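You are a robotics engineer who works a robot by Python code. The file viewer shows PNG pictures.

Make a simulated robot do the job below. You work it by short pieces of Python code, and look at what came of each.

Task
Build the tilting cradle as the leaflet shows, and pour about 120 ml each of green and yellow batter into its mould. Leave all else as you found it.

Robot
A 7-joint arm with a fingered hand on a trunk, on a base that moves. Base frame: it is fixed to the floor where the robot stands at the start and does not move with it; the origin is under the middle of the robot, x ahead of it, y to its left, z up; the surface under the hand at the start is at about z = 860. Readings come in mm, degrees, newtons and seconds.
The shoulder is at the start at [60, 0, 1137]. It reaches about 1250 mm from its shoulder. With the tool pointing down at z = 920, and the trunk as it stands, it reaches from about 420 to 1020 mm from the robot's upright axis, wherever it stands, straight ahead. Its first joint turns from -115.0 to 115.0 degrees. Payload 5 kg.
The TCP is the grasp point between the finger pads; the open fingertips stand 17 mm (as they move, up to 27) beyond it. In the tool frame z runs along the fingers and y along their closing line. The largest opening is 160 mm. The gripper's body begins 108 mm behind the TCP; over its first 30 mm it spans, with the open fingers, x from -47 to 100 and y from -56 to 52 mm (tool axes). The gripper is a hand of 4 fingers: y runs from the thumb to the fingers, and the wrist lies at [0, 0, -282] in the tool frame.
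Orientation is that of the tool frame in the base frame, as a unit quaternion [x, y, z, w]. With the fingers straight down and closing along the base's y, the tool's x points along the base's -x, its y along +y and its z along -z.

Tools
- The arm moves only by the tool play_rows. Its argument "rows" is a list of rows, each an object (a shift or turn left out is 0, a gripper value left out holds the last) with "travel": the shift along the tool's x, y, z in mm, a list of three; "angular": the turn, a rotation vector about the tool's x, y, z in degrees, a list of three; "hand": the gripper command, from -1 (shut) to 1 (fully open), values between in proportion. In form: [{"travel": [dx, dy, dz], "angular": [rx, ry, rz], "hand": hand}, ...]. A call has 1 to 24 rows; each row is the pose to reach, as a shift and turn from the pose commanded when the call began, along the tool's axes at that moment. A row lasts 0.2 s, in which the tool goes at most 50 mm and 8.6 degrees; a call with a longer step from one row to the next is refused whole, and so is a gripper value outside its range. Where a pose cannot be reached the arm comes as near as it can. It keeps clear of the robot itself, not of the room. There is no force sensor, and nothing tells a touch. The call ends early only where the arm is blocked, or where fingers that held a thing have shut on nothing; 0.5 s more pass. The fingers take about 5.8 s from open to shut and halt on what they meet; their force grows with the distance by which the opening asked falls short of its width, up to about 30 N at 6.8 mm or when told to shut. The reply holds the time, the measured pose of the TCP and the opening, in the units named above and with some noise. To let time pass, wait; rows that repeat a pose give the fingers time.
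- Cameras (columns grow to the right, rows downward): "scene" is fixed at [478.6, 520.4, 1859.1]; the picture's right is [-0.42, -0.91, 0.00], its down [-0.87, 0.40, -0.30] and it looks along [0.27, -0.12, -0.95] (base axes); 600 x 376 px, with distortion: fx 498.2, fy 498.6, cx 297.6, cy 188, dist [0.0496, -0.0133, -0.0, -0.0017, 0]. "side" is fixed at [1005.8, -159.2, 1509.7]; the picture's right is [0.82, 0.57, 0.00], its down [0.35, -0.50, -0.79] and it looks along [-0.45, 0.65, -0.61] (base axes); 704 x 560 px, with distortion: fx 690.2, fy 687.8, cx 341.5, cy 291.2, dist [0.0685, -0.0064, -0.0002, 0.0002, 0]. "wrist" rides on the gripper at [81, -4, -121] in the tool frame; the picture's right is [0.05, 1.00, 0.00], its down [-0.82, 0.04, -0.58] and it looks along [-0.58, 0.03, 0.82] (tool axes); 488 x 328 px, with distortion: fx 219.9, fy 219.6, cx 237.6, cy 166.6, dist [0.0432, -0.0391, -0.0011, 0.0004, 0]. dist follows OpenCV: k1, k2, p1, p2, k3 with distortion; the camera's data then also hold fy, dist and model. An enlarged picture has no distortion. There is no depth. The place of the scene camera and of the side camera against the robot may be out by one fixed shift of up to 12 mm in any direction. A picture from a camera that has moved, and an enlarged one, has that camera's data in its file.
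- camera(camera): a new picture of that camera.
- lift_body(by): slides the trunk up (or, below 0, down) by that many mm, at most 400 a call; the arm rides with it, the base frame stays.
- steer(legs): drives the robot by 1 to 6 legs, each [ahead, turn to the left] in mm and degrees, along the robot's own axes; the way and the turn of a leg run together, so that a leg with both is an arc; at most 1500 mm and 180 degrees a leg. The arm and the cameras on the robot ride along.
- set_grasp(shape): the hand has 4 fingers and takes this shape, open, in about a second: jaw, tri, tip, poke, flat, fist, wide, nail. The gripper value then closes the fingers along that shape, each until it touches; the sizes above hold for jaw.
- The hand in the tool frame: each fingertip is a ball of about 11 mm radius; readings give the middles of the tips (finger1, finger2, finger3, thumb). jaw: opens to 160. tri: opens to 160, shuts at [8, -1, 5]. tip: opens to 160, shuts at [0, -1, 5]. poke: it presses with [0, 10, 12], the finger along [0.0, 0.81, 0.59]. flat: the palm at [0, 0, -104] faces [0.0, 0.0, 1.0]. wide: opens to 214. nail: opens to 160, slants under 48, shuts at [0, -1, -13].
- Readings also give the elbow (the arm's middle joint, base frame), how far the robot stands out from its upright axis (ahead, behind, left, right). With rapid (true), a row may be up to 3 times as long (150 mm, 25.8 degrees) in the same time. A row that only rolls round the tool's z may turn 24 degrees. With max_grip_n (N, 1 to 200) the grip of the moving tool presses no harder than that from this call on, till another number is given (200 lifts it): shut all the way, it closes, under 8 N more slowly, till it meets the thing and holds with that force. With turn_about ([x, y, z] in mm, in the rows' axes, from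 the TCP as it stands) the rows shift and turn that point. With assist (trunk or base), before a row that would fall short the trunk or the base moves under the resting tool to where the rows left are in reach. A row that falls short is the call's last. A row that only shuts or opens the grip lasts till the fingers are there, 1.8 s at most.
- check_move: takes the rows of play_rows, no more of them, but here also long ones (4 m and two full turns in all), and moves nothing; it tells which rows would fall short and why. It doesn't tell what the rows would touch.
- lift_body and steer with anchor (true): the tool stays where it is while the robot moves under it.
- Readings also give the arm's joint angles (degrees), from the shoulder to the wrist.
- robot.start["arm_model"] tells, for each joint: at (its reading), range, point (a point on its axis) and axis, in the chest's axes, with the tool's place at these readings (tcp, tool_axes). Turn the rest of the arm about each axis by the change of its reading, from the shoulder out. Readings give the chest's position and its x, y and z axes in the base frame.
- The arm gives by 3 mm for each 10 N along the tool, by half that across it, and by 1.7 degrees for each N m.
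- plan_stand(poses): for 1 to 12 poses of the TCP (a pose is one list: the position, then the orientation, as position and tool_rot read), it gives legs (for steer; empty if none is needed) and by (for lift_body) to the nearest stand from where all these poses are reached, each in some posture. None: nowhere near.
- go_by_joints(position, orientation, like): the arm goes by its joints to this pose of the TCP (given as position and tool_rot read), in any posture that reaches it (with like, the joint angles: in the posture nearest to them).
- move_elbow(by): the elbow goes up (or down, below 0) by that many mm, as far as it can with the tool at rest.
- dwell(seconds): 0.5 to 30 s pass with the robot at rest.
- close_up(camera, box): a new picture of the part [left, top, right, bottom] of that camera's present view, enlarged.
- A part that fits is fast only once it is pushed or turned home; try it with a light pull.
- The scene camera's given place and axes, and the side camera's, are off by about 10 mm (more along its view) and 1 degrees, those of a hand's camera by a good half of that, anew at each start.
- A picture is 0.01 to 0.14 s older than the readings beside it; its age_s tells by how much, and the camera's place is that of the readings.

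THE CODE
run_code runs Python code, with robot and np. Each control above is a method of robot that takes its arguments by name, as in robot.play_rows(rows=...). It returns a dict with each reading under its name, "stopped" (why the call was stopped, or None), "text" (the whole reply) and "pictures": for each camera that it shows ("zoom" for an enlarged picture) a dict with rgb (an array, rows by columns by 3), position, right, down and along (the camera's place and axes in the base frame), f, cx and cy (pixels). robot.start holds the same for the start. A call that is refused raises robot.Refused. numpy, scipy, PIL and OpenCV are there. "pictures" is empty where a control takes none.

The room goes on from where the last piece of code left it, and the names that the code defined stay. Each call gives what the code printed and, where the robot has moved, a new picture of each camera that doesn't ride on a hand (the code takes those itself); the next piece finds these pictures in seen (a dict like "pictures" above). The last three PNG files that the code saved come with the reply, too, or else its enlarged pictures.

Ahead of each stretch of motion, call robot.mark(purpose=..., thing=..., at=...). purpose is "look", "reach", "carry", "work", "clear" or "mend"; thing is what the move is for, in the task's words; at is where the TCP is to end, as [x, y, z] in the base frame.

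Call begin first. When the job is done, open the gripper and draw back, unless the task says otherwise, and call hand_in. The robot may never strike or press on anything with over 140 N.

Request:
begin()

```text
The code runs in /workdir/runs/start0.
t: 0.0
position: [645.1, 201.1, 1084.2]
tool_rot: [0.001, 1.0, 0.001, 0.001]
gripper_width: 159.9
shape: jaw
fingertips: [[30.2, 89.9, 7.0], [-0.4, 91.0, 7.2], [-29.1, 89.6, 7.1], [0.0, -91.9, 3.7]]
joint angles: [-5.1, 21.2, 17.2, 103.9, -7.4, 56.0, -64.6]
elbow: [276.9, 30.5, 1587.9]
trunk travel left (down, up): [-492.0, 498.0]
robot x, y, heading: [2.4, 1.6, -0.0]
stands out: [711.0, 310.0, 350.0, 350.0]
chest position: [1.0, -0.4, 1137.3]
chest axes: [[1.0, 0.0, -0.0001], [0.0, 1.0, -0.0001], [0.0001, 0.0001, 1.0]]
at 0 s; pictures: scene, side
```

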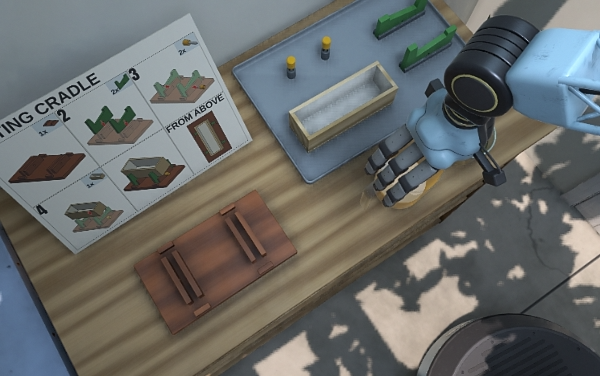

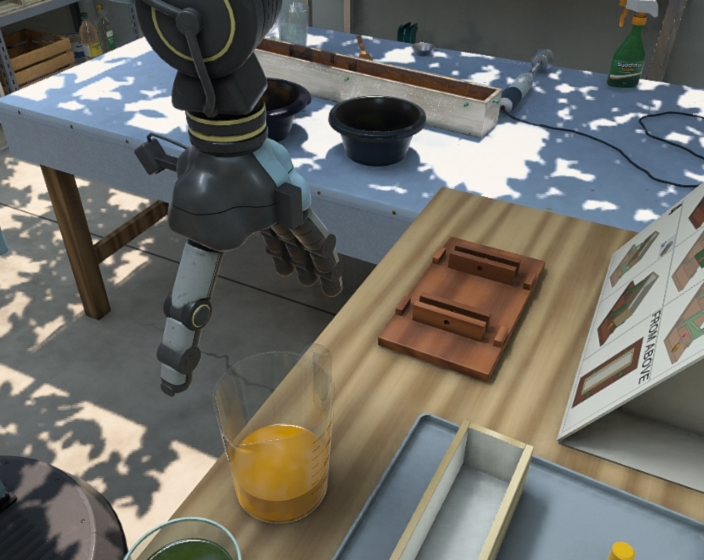

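```python
from PIL import Image
import cv2
print(robot.start.keys())
print(robot.start['arm_model'])
def sv(p,name,scale=1):
    im=Image.fromarray(p['rgb'])
    if scale!=1: im=im.resize((int(im.width*scale),int(im.height*scale)),Image.LANCZOS)
    im.save(name+'.png')
def zoom(cam,box,name=None):
    r=robot.close_up(camera=cam,box=box)
    p=r['pictures']['zoom']
    if name: sv(p,name)
    return p
z1=zoom('scene',[0,10,260,260],'z1')
print({k:(v if k!='rgb' else v.shape) for k,v in z1.items()})
z2=zoom('scene',[0,90,130,220],'z2')
z3=zoom('scene',[110,20,250,160],'z3')
```

```text
dict_keys(['stopped', 'text', 't', 'position', 'tool_rot', 'gripper_width', 'shape', 'fingertips', 'joint angles', 'elbow', 'trunk travel left (down, up)', 'robot x, y, heading', 'stands out', 'chest position', 'chest axes', 'pictures', 'arm_model'])
{'at': [-5.1, 21.17, 17.24, 103.92, -7.44, 56.01, -64.59], 'range': [[-112.0, 112.0], [-18.0, 155.0], [-147.0, 147.0], [2.0, 147.0], [-164.0, 164.0], [-115.0, 115.0], [-172.0, 172.0]], 'point': [[59.9, -0.1, -99.9], [59.9, -0.2, 0.1], [113.8, 4.6, 139.7], [276.6, 32.0, 450.7], [411.1, 89.7, 403.8], [645.8, 201.1, 228.6], [645.8, 201.1, 158.6]], 'axis': [[0.0001, 0.0001, -1.0], [-0.0889, 0.996, 0.0001], [0.3596, 0.032, 0.9326], [-0.3602, 0.9267, 0.1071], [0.749, 0.3557, -0.559], [-0.4292, 0.9032, -0.0003], [0.0002, -0.0002, -1.0]], 'slides': [False, False, False, False, False, False, False], 'tcp': [645.8, 201.1, -53.1], 'tool_axes': [[-1.0, 0.0, -0.0002], [0.0, 1.0, -0.0002], [0.0002, -0.0002, -1.0]]}
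{'position': array([ 478.6,  520.4, 1859.1]), 'right': array([-0.417 , -0.9089,  0.    ]), 'down': array([-0.8679,  0.3982, -0.2969]), 'along': array([ 0.2699, -0.1238, -0.9549]), 'f': 754.9, 'cx': 455.2, 'cy': 267.7, 'age_s': 0.078, 'rgb': (377, 600, 3)}
at 0 s; pictures: z1.png, z2.png, z3.png
```

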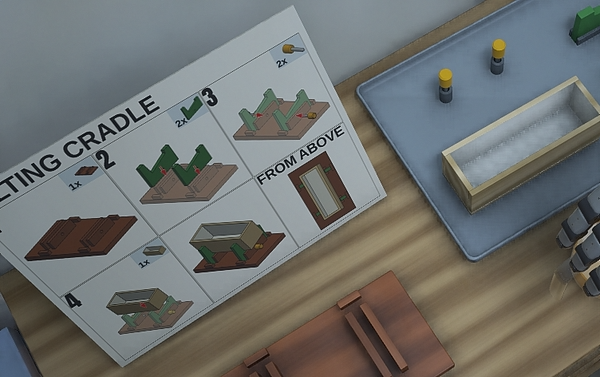

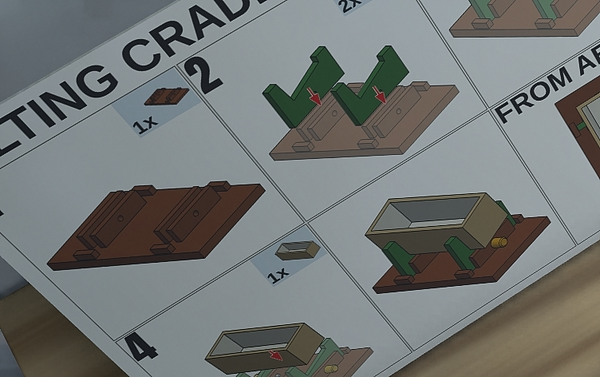

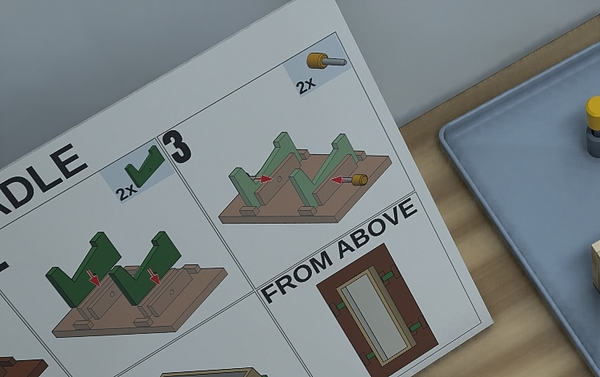

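```python
z1=zoom('scene',[75,95,165,151],'z1')
z2=zoom('scene',[140,60,220,110],'z2')
z3=zoom('scene',[110,145,195,198],'z3')
```

```text
at 0 s; pictures: z1.png, z2.png, z3.png
```

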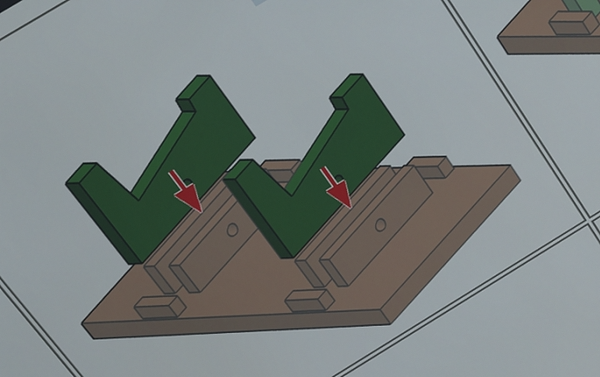

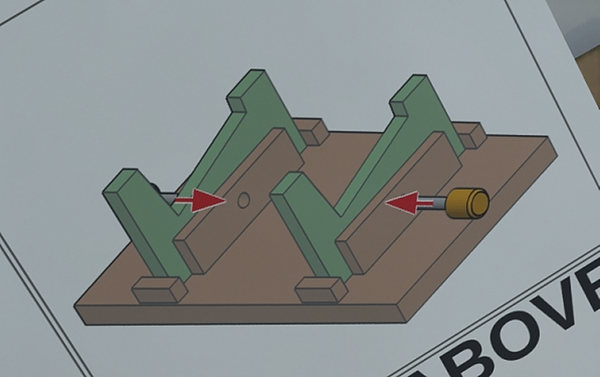

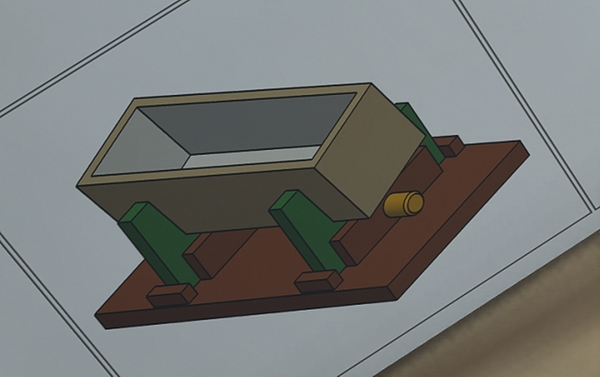

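```python
z1=zoom('scene',[50,185,140,241],'z1')
z2=zoom('scene',[160,105,260,168],'z2')
z3=zoom('scene',[0,140,90,196],'z3')
```

```text
at 0 s; pictures: z1.png, z2.png, z3.png
```

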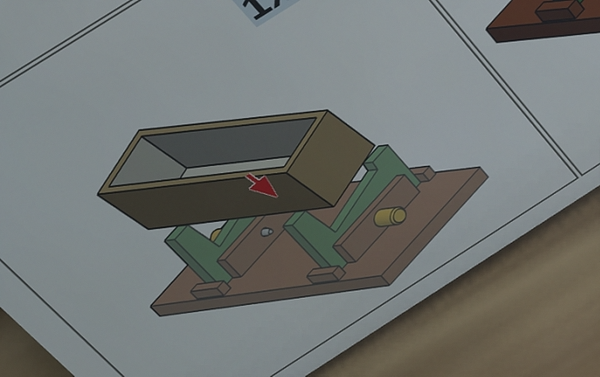

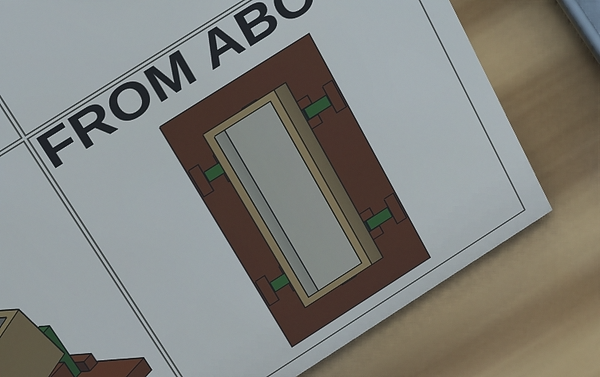

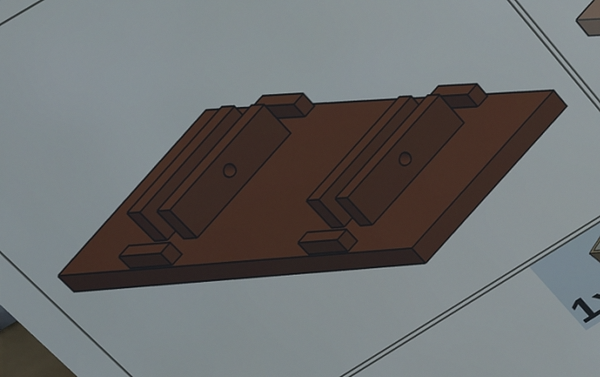

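```python
z1=zoom('scene',[100,185,340,335],'z1')
z2=zoom('scene',[355,0,475,75],'z2')
z3=zoom('scene',[260,25,360,88],'z3')
```

```text
at 0 s; pictures: z1.png, z2.png, z3.png
```

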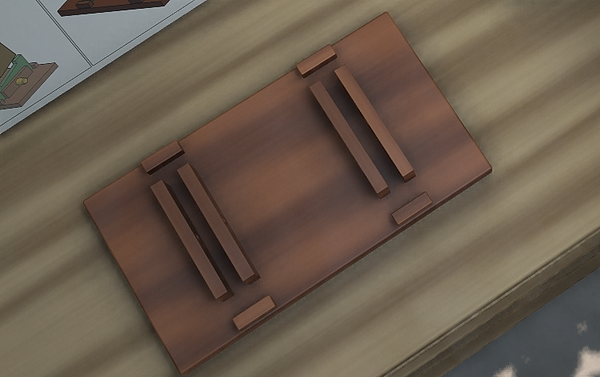

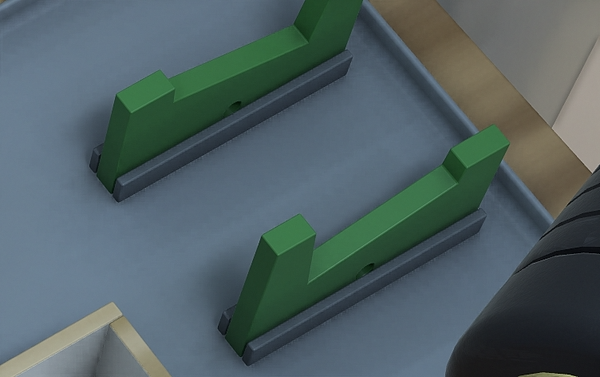

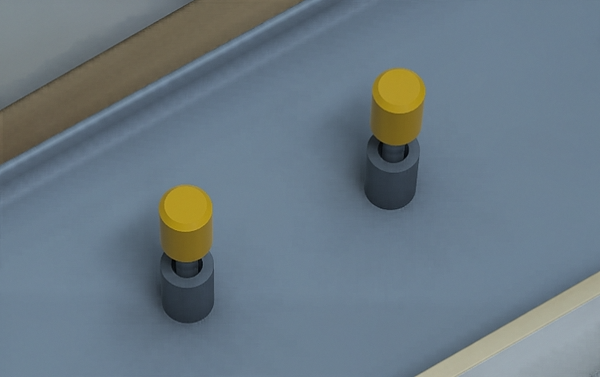

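```python
z1=zoom('side',[365,225,565,385],'z1')
z2=zoom('side',[160,330,410,530],'z2')
w=robot.camera(camera='wrist'); sv(w['pictures']['wrist'],'z3',2)
print({k:(v if k!='rgb' else v.shape) for k,v in w['pictures']['wrist'].items()})
print({k:(v if k!='rgb' else v.shape) for k,v in robot.start['pictures']['scene'].items()})
print({k:(v if k!='rgb' else v.shape) for k,v in robot.start['pictures']['side'].items()})
print(w['text'])
```

```text
{'position': array([ 565.2,  197.5, 1204.1]), 'right': array([-5.000e-02,  9.988e-01, -8.000e-04]), 'down': array([0.8155, 0.0412, 0.5774]), 'along': array([ 0.5766,  0.0283, -0.8165]), 'f': 219.9, 'cx': 237.6, 'cy': 166.6, 'fy': 219.6, 'dist': array([ 0.0432, -0.0391, -0.0011,  0.0004,  0.    ]), 'model': 'radial', 'age_s': 0.03, 'rgb': (328, 488, 3)}
{'position': array([ 478.6,  520.4, 1859.1]), 'right': array([-0.417 , -0.9089,  0.    ]), 'down': array([-0.8679,  0.3982, -0.2969]), 'along': array([ 0.2699, -0.1238, -0.9549]), 'f': 498.2, 'cx': 297.6, 'cy': 188.0, 'fy': 498.6, 'dist': array([ 0.0496, -0.0133, -0.    , -0.0017,  0.    ]), 'model': 'radial', 'age_s': 0.078, 'rgb': (376, 600, 3)}
{'position': array([1005.8, -159.2, 1509.7]), 'right': array([0.8225, 0.5687, 0.    ]), 'down': array([ 0.3485, -0.504 , -0.7903]), 'along': array([-0.4494,  0.65  , -0.6128]), 'f': 690.2, 'cx': 341.5, 'cy': 291.2, 'fy': 687.8, 'dist': array([ 0.0685, -0.0064, -0.0002,  0.0002,  0.    ]), 'model': 'radial', 'age_s': 0.094, 'rgb': (560, 704, 3)}
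taken
at 0 s; pictures: z1.png, z2.png, z3.png
```

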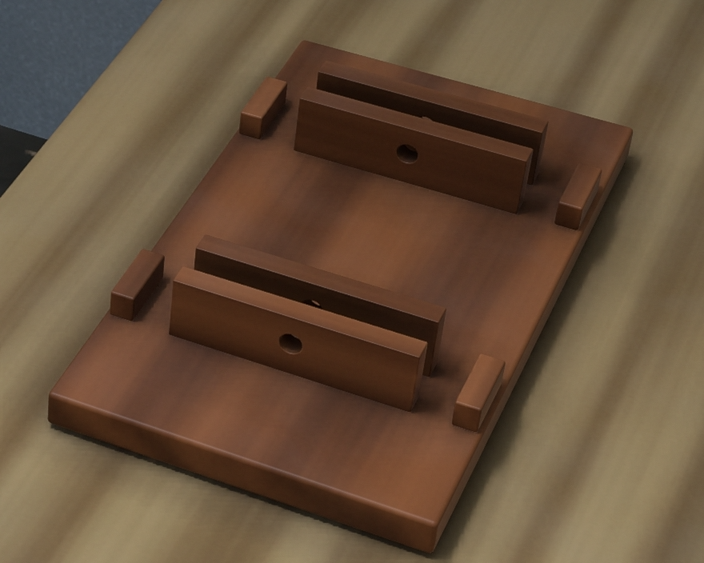

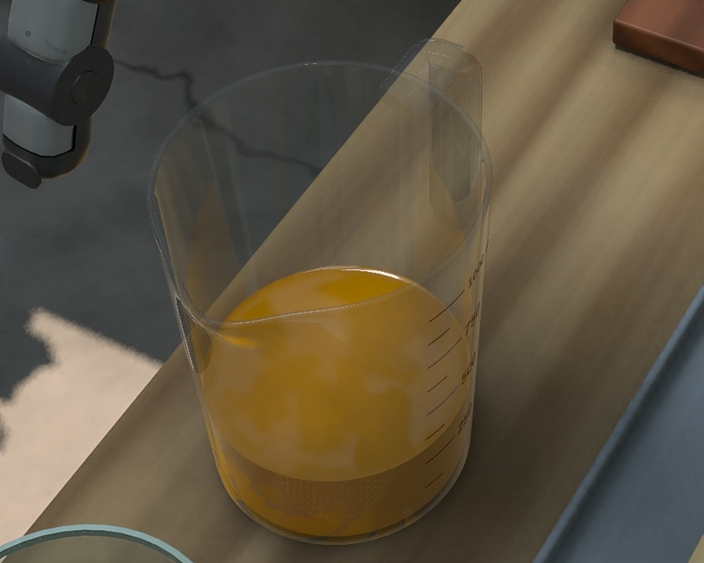

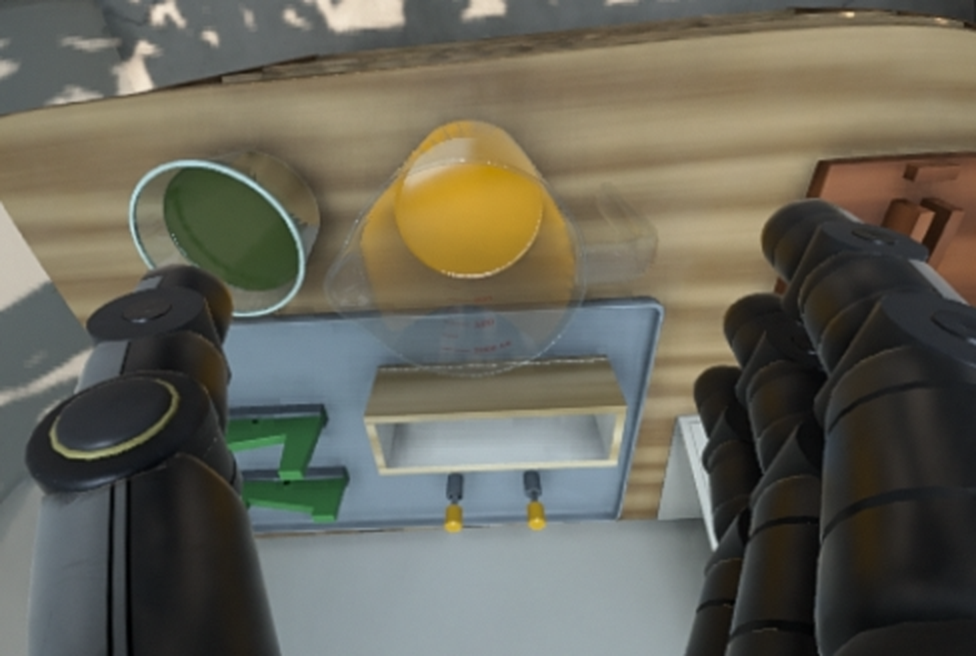

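```python
z1=zoom('wrist',[50,60,190,170],'z1')
z2=zoom('wrist',[150,50,350,195],'z2')
z3=zoom('side',[110,480,260,560],'z3')
```

```text
at 0 s; pictures: z1.png, z2.png, z3.png
```

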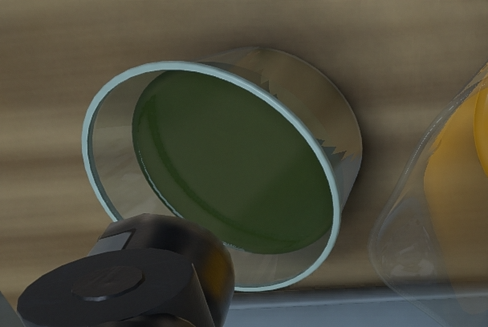

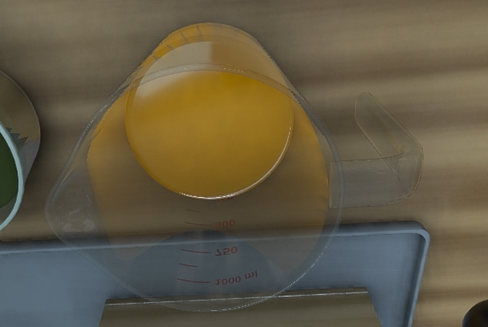

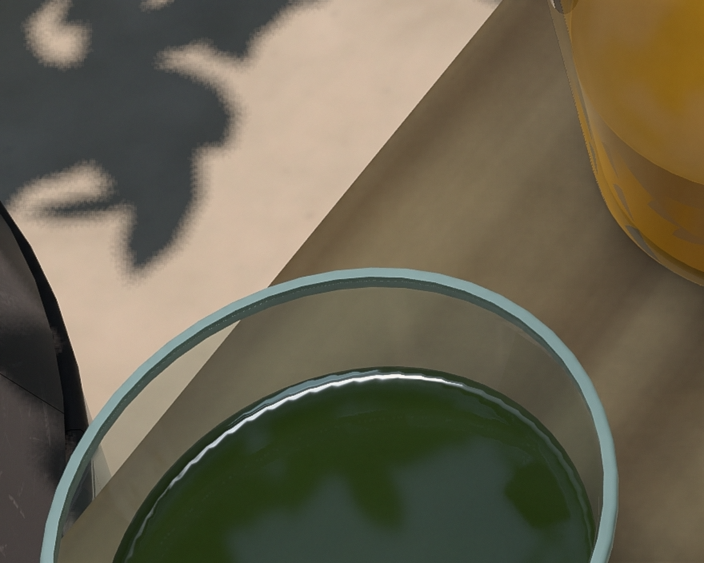

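```python
from scipy.spatial.transform import Rotation as Rot, Slerp
from scipy.optimize import least_squares
from PIL import ImageDraw
np.set_printoptions(precision=2,suppress=True,linewidth=160)
def camR(p): return np.array([p['right'],p['down'],p['along']],float).T
def norm_xy(p,u,v):
    K=np.array([[p['f'],0,p['cx']],[0,p.get('fy',p['f']),p['cy']],[0,0,1]])
    if 'dist' in p and p['dist'] is not None:
        return cv2.undistortPoints(np.array([[[u,v]]],float),K,np.array(p['dist']))[0,0]
    return np.array([(u-K[0,2])/K[0,0],(v-K[1,2])/K[1,1]])
def ray(p,u,v):
    x=norm_xy(p,u,v); d=camR(p)@np.array([x[0],x[1],1]); return np.array(p['position'],float),d/np.linalg.norm(d)
def atz(p,u,v,z):
    o,d=ray(p,u,v); return o+d*(z-o[2])/d[2]
def proj(p,X):
    X=np.atleast_2d(X).astype(float); c=(X-p['position'])@camR(p)
    K=np.array([[p['f'],0,p['cx']],[0,p.get('fy',p['f']),p['cy']],[0,0,1]])
    d=np.array(p['dist']) if p.get('dist') is not None else np.zeros(5)
    return cv2.projectPoints(c,np.zeros(3),np.zeros(3),K,d)[0][:,0]
def tri(*obs):
    A=np.zeros((3,3));b=np.zeros(3);rs=[ray(*o) for o in obs]
    for o,d in rs:
        M=np.eye(3)-np.outer(d,d);A+=M;b+=M@o
    X=np.linalg.solve(A,b)
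    return X,[round(float(np.linalg.norm(np.cross(X-o,d))),1) for o,d in rs]
def grid(p,name,scale=2,step=50,pts=None):
    im=Image.fromarray(p['rgb']).resize((p['rgb'].shape[1]*scale,p['rgb'].shape[0]*scale),Image.BICUBIC)
    d=ImageDraw.Draw(im)
    if step:
      for x in range(0,p['rgb'].shape[1],step):
        d.line([((x+.5)*scale,0),((x+.5)*scale,6)],fill=(255,255,0)); d.text((x*scale+2,6),str(x),fill=(255,255,0))
      for y in range(0,p['rgb'].shape[0],step):
        d.line([(0,(y+.5)*scale),(6,(y+.5)*scale)],fill=(255,255,0)); d.text((8,y*scale),str(y),fill=(255,255,0))
    if pts is not None:
        for u,v in pts:
            u=(u+.5)*scale;v=(v+.5)*scale
            d.line([(u-4,v),(u+4,v)],fill=(0,255,255));d.line([(u,v-4),(u,v+4)],fill=(0,255,255))
    im.save(name+'.png')
P={}
P['sc0']=robot.start['pictures']['scene'];P['sd0']=robot.start['pictures']['side'];P['w0']=w['pictures']['wrist']
P['sc_base']=zoom('scene',[100,185,340,335])
P['sd_base']=zoom('side',[365,225,565,385])
a,b=P['sc_base'],P['sd_base']
for n,(s,t) in {'nearR':((492,166),(50,394)),'farR':((388,12),(436,524)),'farL':((83,200),(633,129)),'nearL':((181,372),(304,40)),
 'w1n':((414,173),(173,281)),'w1f':((345,66),(422,353)),'w4n':((216,299),(322,64)),'w4f':((151,186),(548,122))}.items():
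    print(n,*tri((a,*s),(b,*t)))
P['sc_mould']=zoom('scene',[265,55,425,155],'z1')
P['sd_mould']=zoom('side',[370,405,570,560],'z2')
P['w_mould']=zoom('wrist',[170,165,340,279]);sv(P['w_mould'],'z3',2)
```

```text
nearR [640.62 450.64 879.67] [3.9, 3.9]
farR [793.58 474.77 874.7 ] [4.4, 4.4]
farL [755.29 755.34 873.26] [8.0, 8.0]
nearL [600.7  730.41 877.64] [8.5, 8.5]
w1n [658.03 509.8  904.73] [5.5, 5.5]
w1f [758.45 525.08 904.99] [5.7, 5.7]
w4n [634.26 681.96 903.73] [6.7, 6.7]
w4f [734.91 697.22 902.97] [7.3, 7.3]
at 0 s; pictures: z1.png, z2.png, z3.png
```

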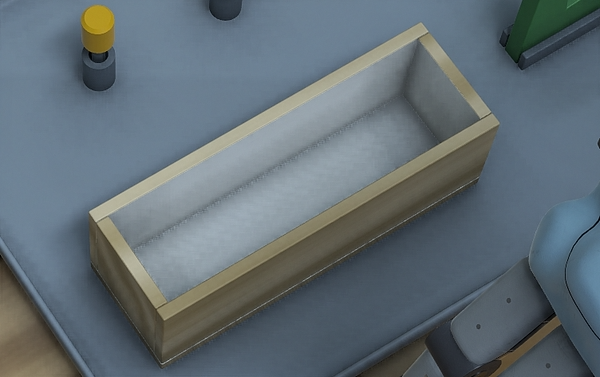

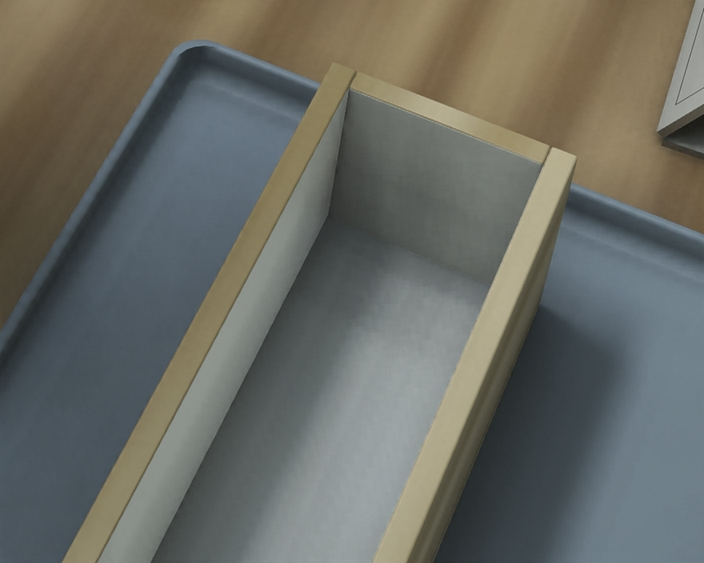

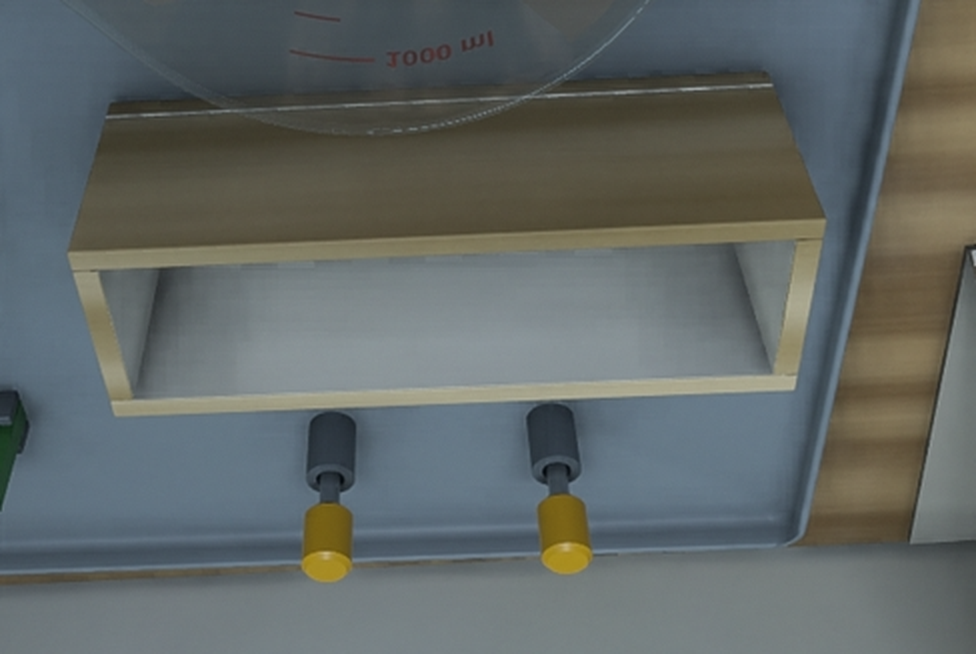

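```python
for i in range(4):
    r=robot.camera(camera='wrist');p=r['pictures']['wrist'];print(p['position'],np.round(p['along'],4).tolist(),np.round(p['right'],4).tolist(),[k for k in r if k!='pictures'])
R0=Rot.from_quat(robot.start['tool_rot']).as_matrix();t0=np.array(robot.start['position'])
tips=np.array([[30,91,6],[0,91,6],[-30,91,6],[0,-93,4]])@R0.T+t0
P['sd_hand']=zoom('side',[110,200,360,400]);grid(P['sd_hand'],'z1',1,pts=proj(P['sd_hand'],tips))
P['sc_hand']=zoom('scene',[345,110,505,210]);grid(P['sc_hand'],'z2',2,pts=proj(P['sc_hand'],tips))
grid(P['w0'],'z3',2,pts=proj(P['w0'],tips))
```

```text
[ 565.2  197.5 1204.1] [0.5766, 0.0283, -0.8165] [-0.05, 0.9988, -0.0008] ['stopped', 'text', 'taken']
[ 565.2  197.5 1204.1] [0.5766, 0.0283, -0.8165] [-0.05, 0.9988, -0.0008] ['stopped', 'text', 'taken']
[ 565.2  197.5 1204.1] [0.5766, 0.0283, -0.8165] [-0.05, 0.9988, -0.0008] ['stopped', 'text', 'taken']
[ 565.2  197.5 1204.1] [0.5766, 0.0283, -0.8165] [-0.05, 0.9988, -0.0008] ['stopped', 'text', 'taken']
at 0 s; pictures: z1.png, z2.png, z3.png
```

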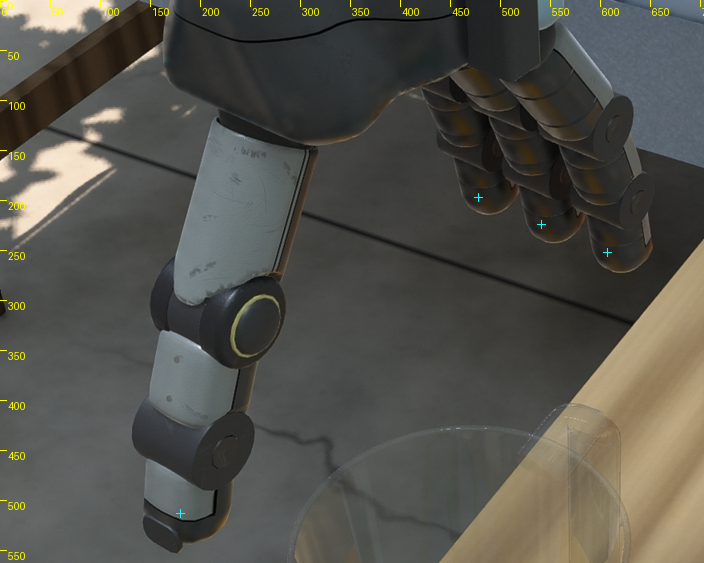

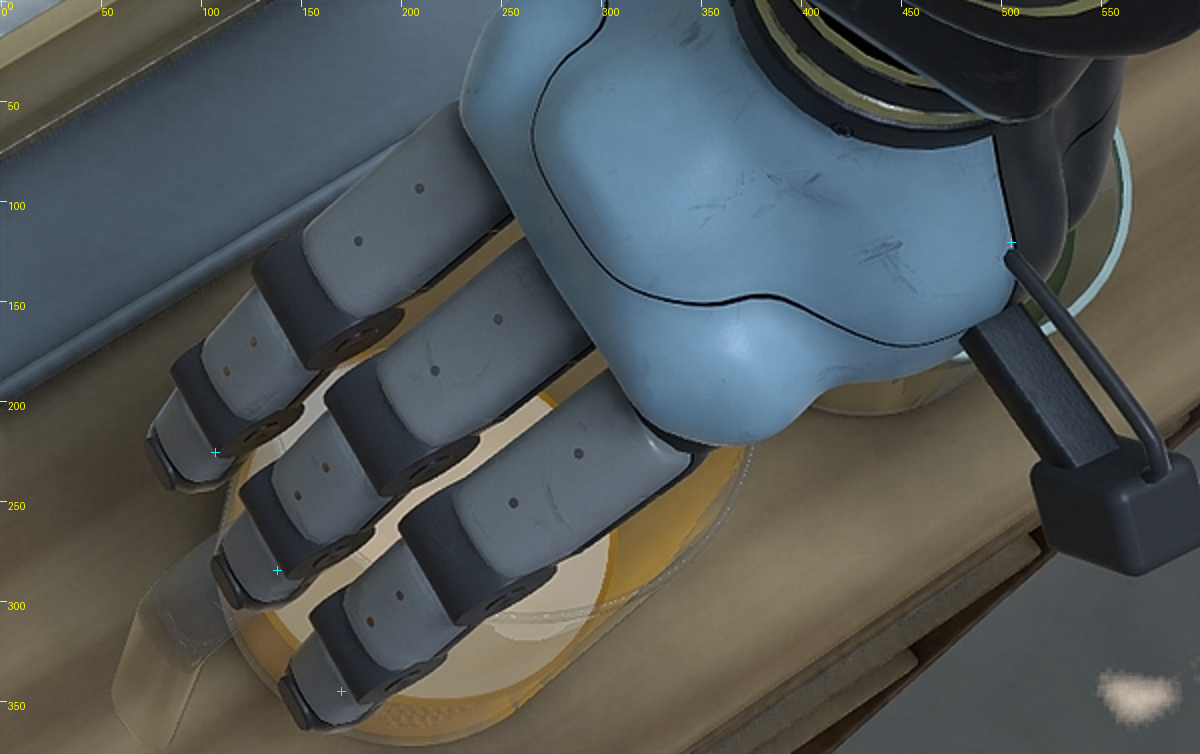

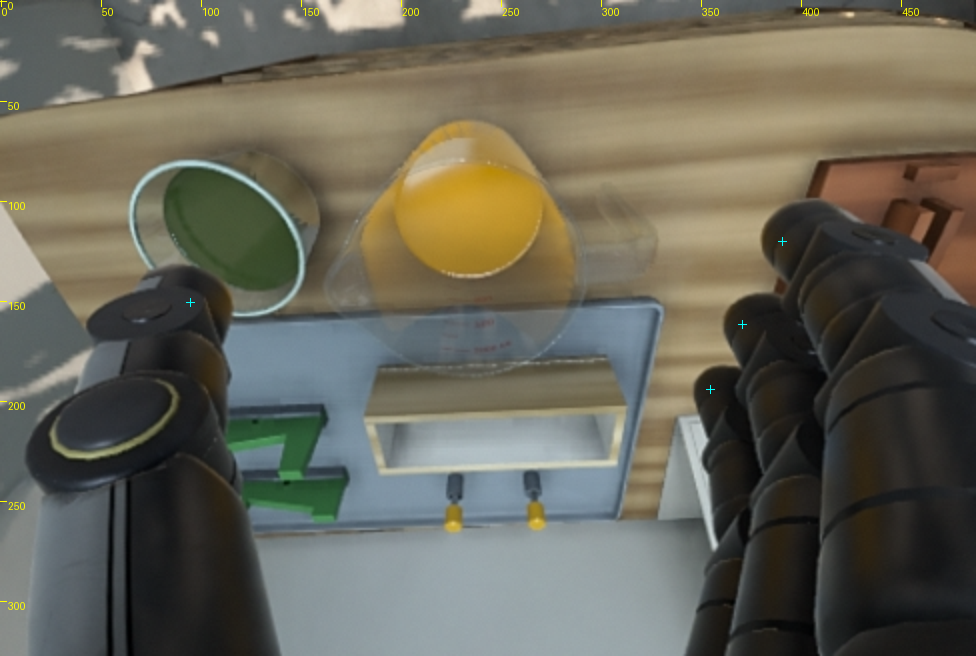

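```python
P['w_fing']=zoom('wrist',[330,70,488,215]);grid(P['w_fing'],'z1',2,pts=proj(P['w_fing'],tips))
P['w_ch']=zoom('wrist',[100,195,190,270]);grid(P['w_ch'],'z2',2)
P['sc_ch']=zoom('scene',[355,0,475,75]);grid(P['sc_ch'],'z3',2)
```

```text
at 0 s; pictures: z1.png, z2.png, z3.png
```

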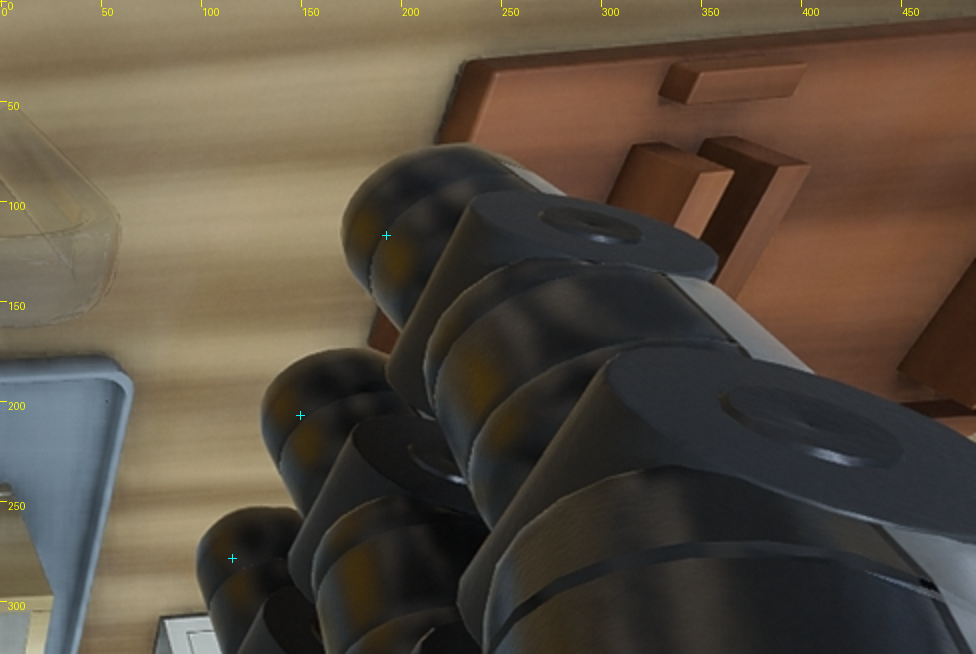

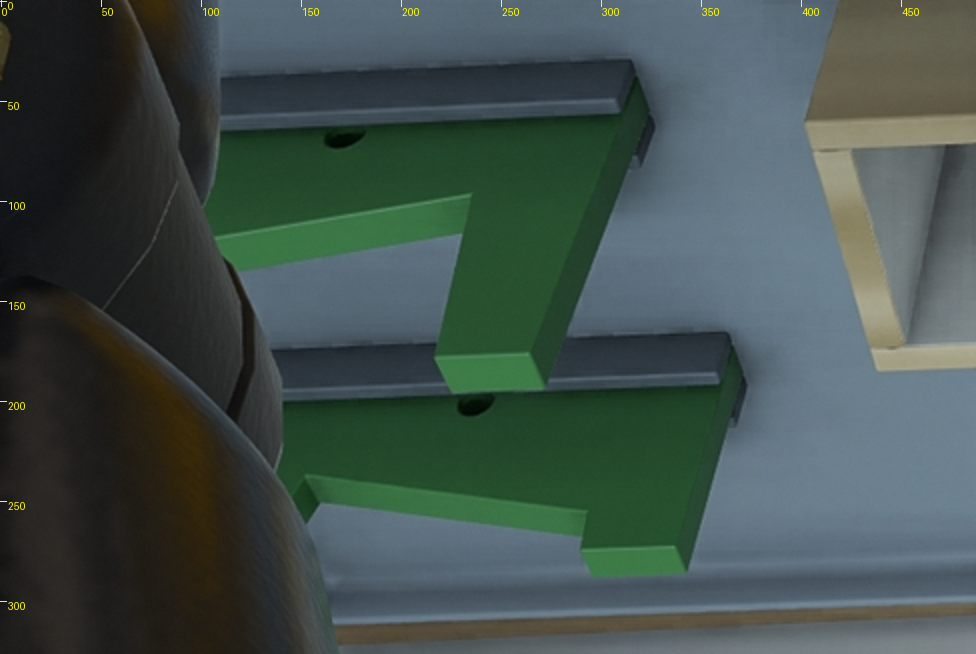

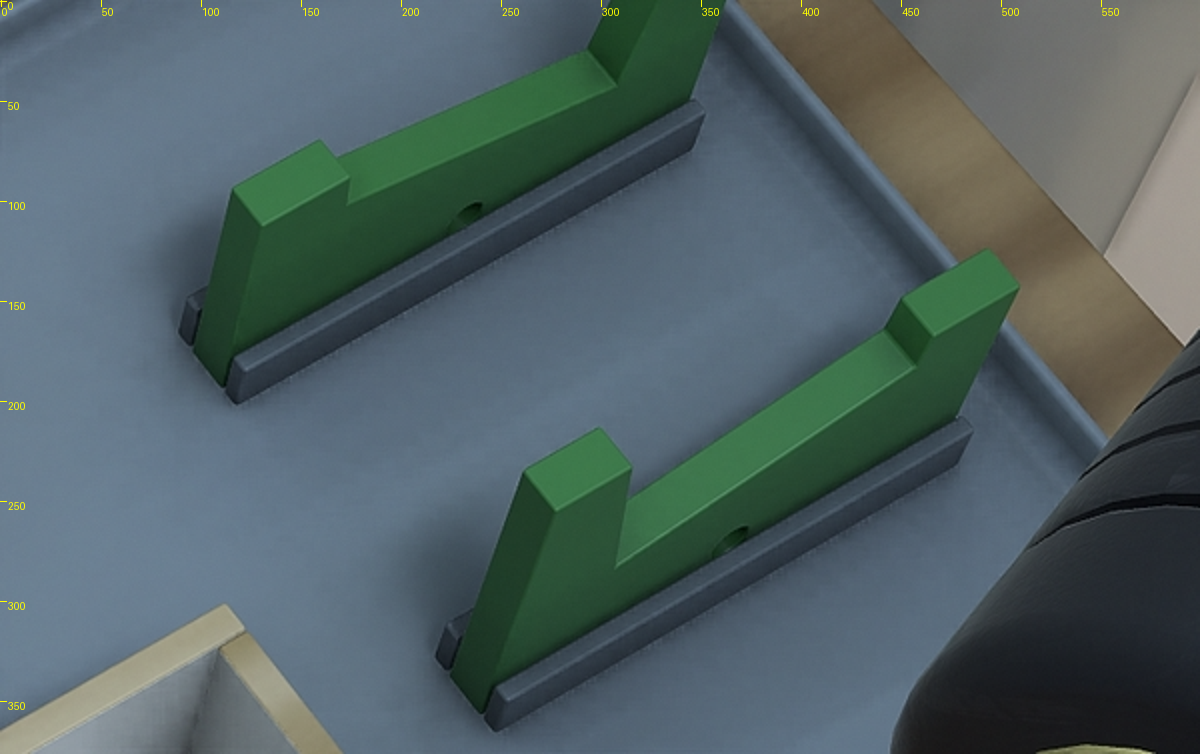

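```python
OBS=[];KNOWN={};CONS=[]
def add(k,d,s=1,sig=1.0):
    for n,(u,v) in d.items(): OBS.append((k,n,(u+.5)/s-.5,(v+.5)/s-.5,sig))
add('sc_base',{'nearR':(492,166),'farR':(388,12),'farL':(83,200),'nearL':(181,372),'w1n':(414,173),'w1f':(345,66),'w4n':(216,299),'w4f':(151,186)})
add('sd_base',{'nearR':(50,394),'farR':(436,524),'farL':(633,129),'nearL':(304,40),'w1n':(173,281),'w1f':(422,353),'w4n':(322,64),'w4f':(548,122)},sig=1.5)
add('sc_mould',{'mNL':(164,319),'mFL':(89,212),'mFR':(421,22),'mNR':(499,123),'mNLb':(162,368),'mNRb':(477,182),'pinL':(97,16)})
add('sd_mould',{'mNL':(335,62),'mFL':(577,156)},sig=1.5)
add('w_mould',{'mNL':(826,218),'mFL':(795,389),'mFR':(115,416),'mNR':(68,253),'mNLb':(768,72),'mNRb':(110,103),'pinL':(566,559)},2)
add('w_fing',{'nearR':(495,72),'w1n':(711,172)},2,2)
add('w_ch',{'aT1':(530,352),'aT2':(547,389),'aT3':(452,393),'aT4':(435,356),'aV':(472,194),'aH':(344,138),'bS1':(676,546),'bS2':(688,573),'bS3':(593,577),'bS4':(581,548),'bV':(306,475),'bH':(476,404),'bW':(587,511)},2)
add('sc_ch',{'aT1':(556,512),'aT2':(523,471),'aT3':(600,427),'aT4':(633,467),'aV':(616,568),'aH':(730,542),'bS1':(262,226),'bS2':(232,188),'bS3':(320,139),'bS4':(351,177),'bV':(617,85),'bH':(465,216),'bW':(348,205),'mFR':(226,603)},2)
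for i,n in enumerate(['f1_0','f2_0','f3_0','th_0']): KNOWN[n]=(np.array([646,201.3,1083.7])+np.array([[30,90.5,6.8],[0,90.5,6.8],[-30,90.5,6.8],[0,-92.5,4]][i])*[-1,1,-1],1.0)
add('sd_hand',{'f1_0':(488,184),'f2_0':(553,212),'f3_0':(620,241),'th_0':(191,505)},sig=3)
add('sc_hand',{'f3_0':(97,222),'f2_0':(131,280),'f1_0':(164,341)},sig=3)
add('w_fing',{'f1_0':(215,112),'f2_0':(167,206),'f3_0':(130,281)},sig=6)
CAL={'sc':np.zeros(6),'sd':np.zeros(6),'w':np.zeros(6)};WP={}
def kind(p):
    if np.allclose(p['position'],P['sc0']['position']): return 'sc'
    if np.allclose(p['position'],P['sd0']['position']): return 'sd'
    return 'w'
def wkey(p): return tuple(np.round(p['position'],1))
def cpose(p,cal,wp):
    k=kind(p);c=cal[k].copy()
    if k=='w': c=c+wp.get(wkey(p),0)
    R=camR(p);U,_,Vt=np.linalg.svd(R);R=U@Vt
    return np.array(p['position'])+R@c[:3],R@Rot.from_rotvec(np.radians(c[3:])).as_matrix()
def C(p):
    if isinstance(p,str): p=P[p]
    o,R=cpose(p,CAL,WP);q=dict(p);q['position']=o;q['right'],q['down'],q['along']=R.T;return q
X={}
def BA(verbose=True):
    global CAL,WP,X
    cnt={}
    for k,n,*_ in OBS: cnt.setdefault(n,set()).add(wkey(P[k]))
    names=[n for n in cnt if len(cnt[n])>1 or n in KNOWN]
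    obs=[o for o in OBS if o[1] in names]
    wk=sorted({wkey(P[o[0]]) for o in obs if kind(P[o[0]])=='w'})
    x0=[KNOWN[n][0] if n in KNOWN else tri(*[(C(k),u,v) for k,m,u,v,s in obs if m==n])[0] for n in names]
    nx=np.array([norm_xy(P[k],u,v) for k,n,u,v,s in obs]);wt=np.array([P[k]['f']/s for k,n,u,v,s in obs]);idx=np.array([names.index(o[1]) for o in obs])
    keys=sorted({o[0] for o in obs});ki=np.array([keys.index(o[0]) for o in obs])
    def un(x):
        return {'sc':x[:6],'sd':x[6:12],'w':x[12:18]},{k:x[18+6*i:24+6*i] for i,k in enumerate(wk)},x[18+6*len(wk):].reshape(-1,3)
    def f(x):
        cal,wp,Xs=un(x);ps=[cpose(P[k],cal,wp) for k in keys]
        O=np.array([p[0] for p in ps])[ki];RR=np.array([p[1] for p in ps])[ki]
        c=np.einsum('ni,nij->nj',Xs[idx]-O,RR)
        r=[((c[:,:2]/c[:,2:]-nx)*wt[:,None]).ravel(),cal['sc']/[8,8,12,.7,.7,.7],cal['sd']/[8,8,12,.7,.7,.7],cal['w']/[3,3,5,.4,.4,.4]]
        r+=[v/[.4,.4,.4,.06,.06,.06] for v in wp.values()]
        D=dict(zip(names,Xs))
        r+=[(D[n]-KNOWN[n][0])/KNOWN[n][1] for n in KNOWN if n in D]
        r+=[np.atleast_1d(c(D)) for c in CONS]
        return np.concatenate(r)
    s=least_squares(f,np.concatenate([CAL['sc'],CAL['sd'],CAL['w'],np.zeros(6*len(wk)),np.ravel(x0)]),loss='soft_l1',f_scale=2)
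    CAL,WP,Xs=un(s.x);X=dict(zip(names,Xs))
    res=s.fun[:2*len(obs)].reshape(-1,2)
    print('rms',res.std(),CAL)
    for o,r in zip(obs,res):
        if np.abs(r).max()>2.5: print('  out',o[:2],r)
    if verbose:
        for n in names: print(n,X[n])
def samez(ns,sig=.3):
    return lambda D:(lambda z:(z-z.mean())/sig)(np.array([D[n][2] for n in ns]))
CONS+=[samez(['nearR','farR','farL','nearL']),samez(['w1n','w1f','w4n','w4f']),samez(['mNL','mFL','mFR','mNR']),samez(['mNLb','mNRb'])]
BA()
```

```text
rms 0.4334175513941668 {'sc': array([-3.18,  6.58,  2.21,  0.57,  0.41,  1.31]), 'sd': array([ 1.29,  6.27,  9.32,  0.14, -0.48, -0.14]), 'w': array([-2.38, -0.02,  6.34,  0.2 , -0.17,  0.11])}
nearR [640.11 445.78 878.67]
farR [792.57 466.45 878.59]
farL [755.91 743.49 878.61]
nearL [602.62 723.02 878.69]
w1n [658.45 503.9  905.74]
w1f [758.01 518.12 905.92]
w4n [635.54 674.11 905.72]
w4f [735.42 687.58 905.84]
mNL [821.31 331.74 934.95]
mFL [895.81 340.01 934.95]
mFR [920.44 121.11 934.98]
mNR [845.6  113.21 934.96]
mNLb [821.01 331.66 866.48]
mNRb [844.94 113.23 866.47]
pinL [1008.47  281.3   926.84]
aT1 [904.03  53.48 945.72]
aT2 [915.4   55.06 946.21]
aT3 [917.55  35.16 946.3 ]
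aT4 [906.42  33.59 945.63]
aV [906.8   25.95 901.86]
aH [909.62 -10.   883.76]
bS1 [1004.17   64.29  925.1 ]
bS2 [1015.53   65.59  925.16]
bS3 [1018.1    42.09  925.32]
bS4 [1006.88   40.61  924.69]
bV [1015.36  -37.6   901.25]
bH [1010.85   -0.18  881.81]
bW [1006.46   39.43  914.85]
f1_0 [ 615.56  291.99 1077.24]
f2_0 [ 645.84  291.84 1077.24]
f3_0 [ 675.97  291.95 1077.15]
th_0 [ 646.54  108.57 1079.08]
at 0 s; pictures: none, as the robot has not moved
```

```python
P['sc_s1']=zoom('scene',[195,195,305,280]);grid(P['sc_s1'],'z1',2)
P['sc_s2']=zoom('scene',[130,238,240,323]);grid(P['sc_s2'],'z2',2)
P['sd_s1']=zoom('side',[392,275,514,372]);grid(P['sd_s1'],'z3',2)
```

```text
at 0 s; pictures: z1.png, z2.png, z3.png
```

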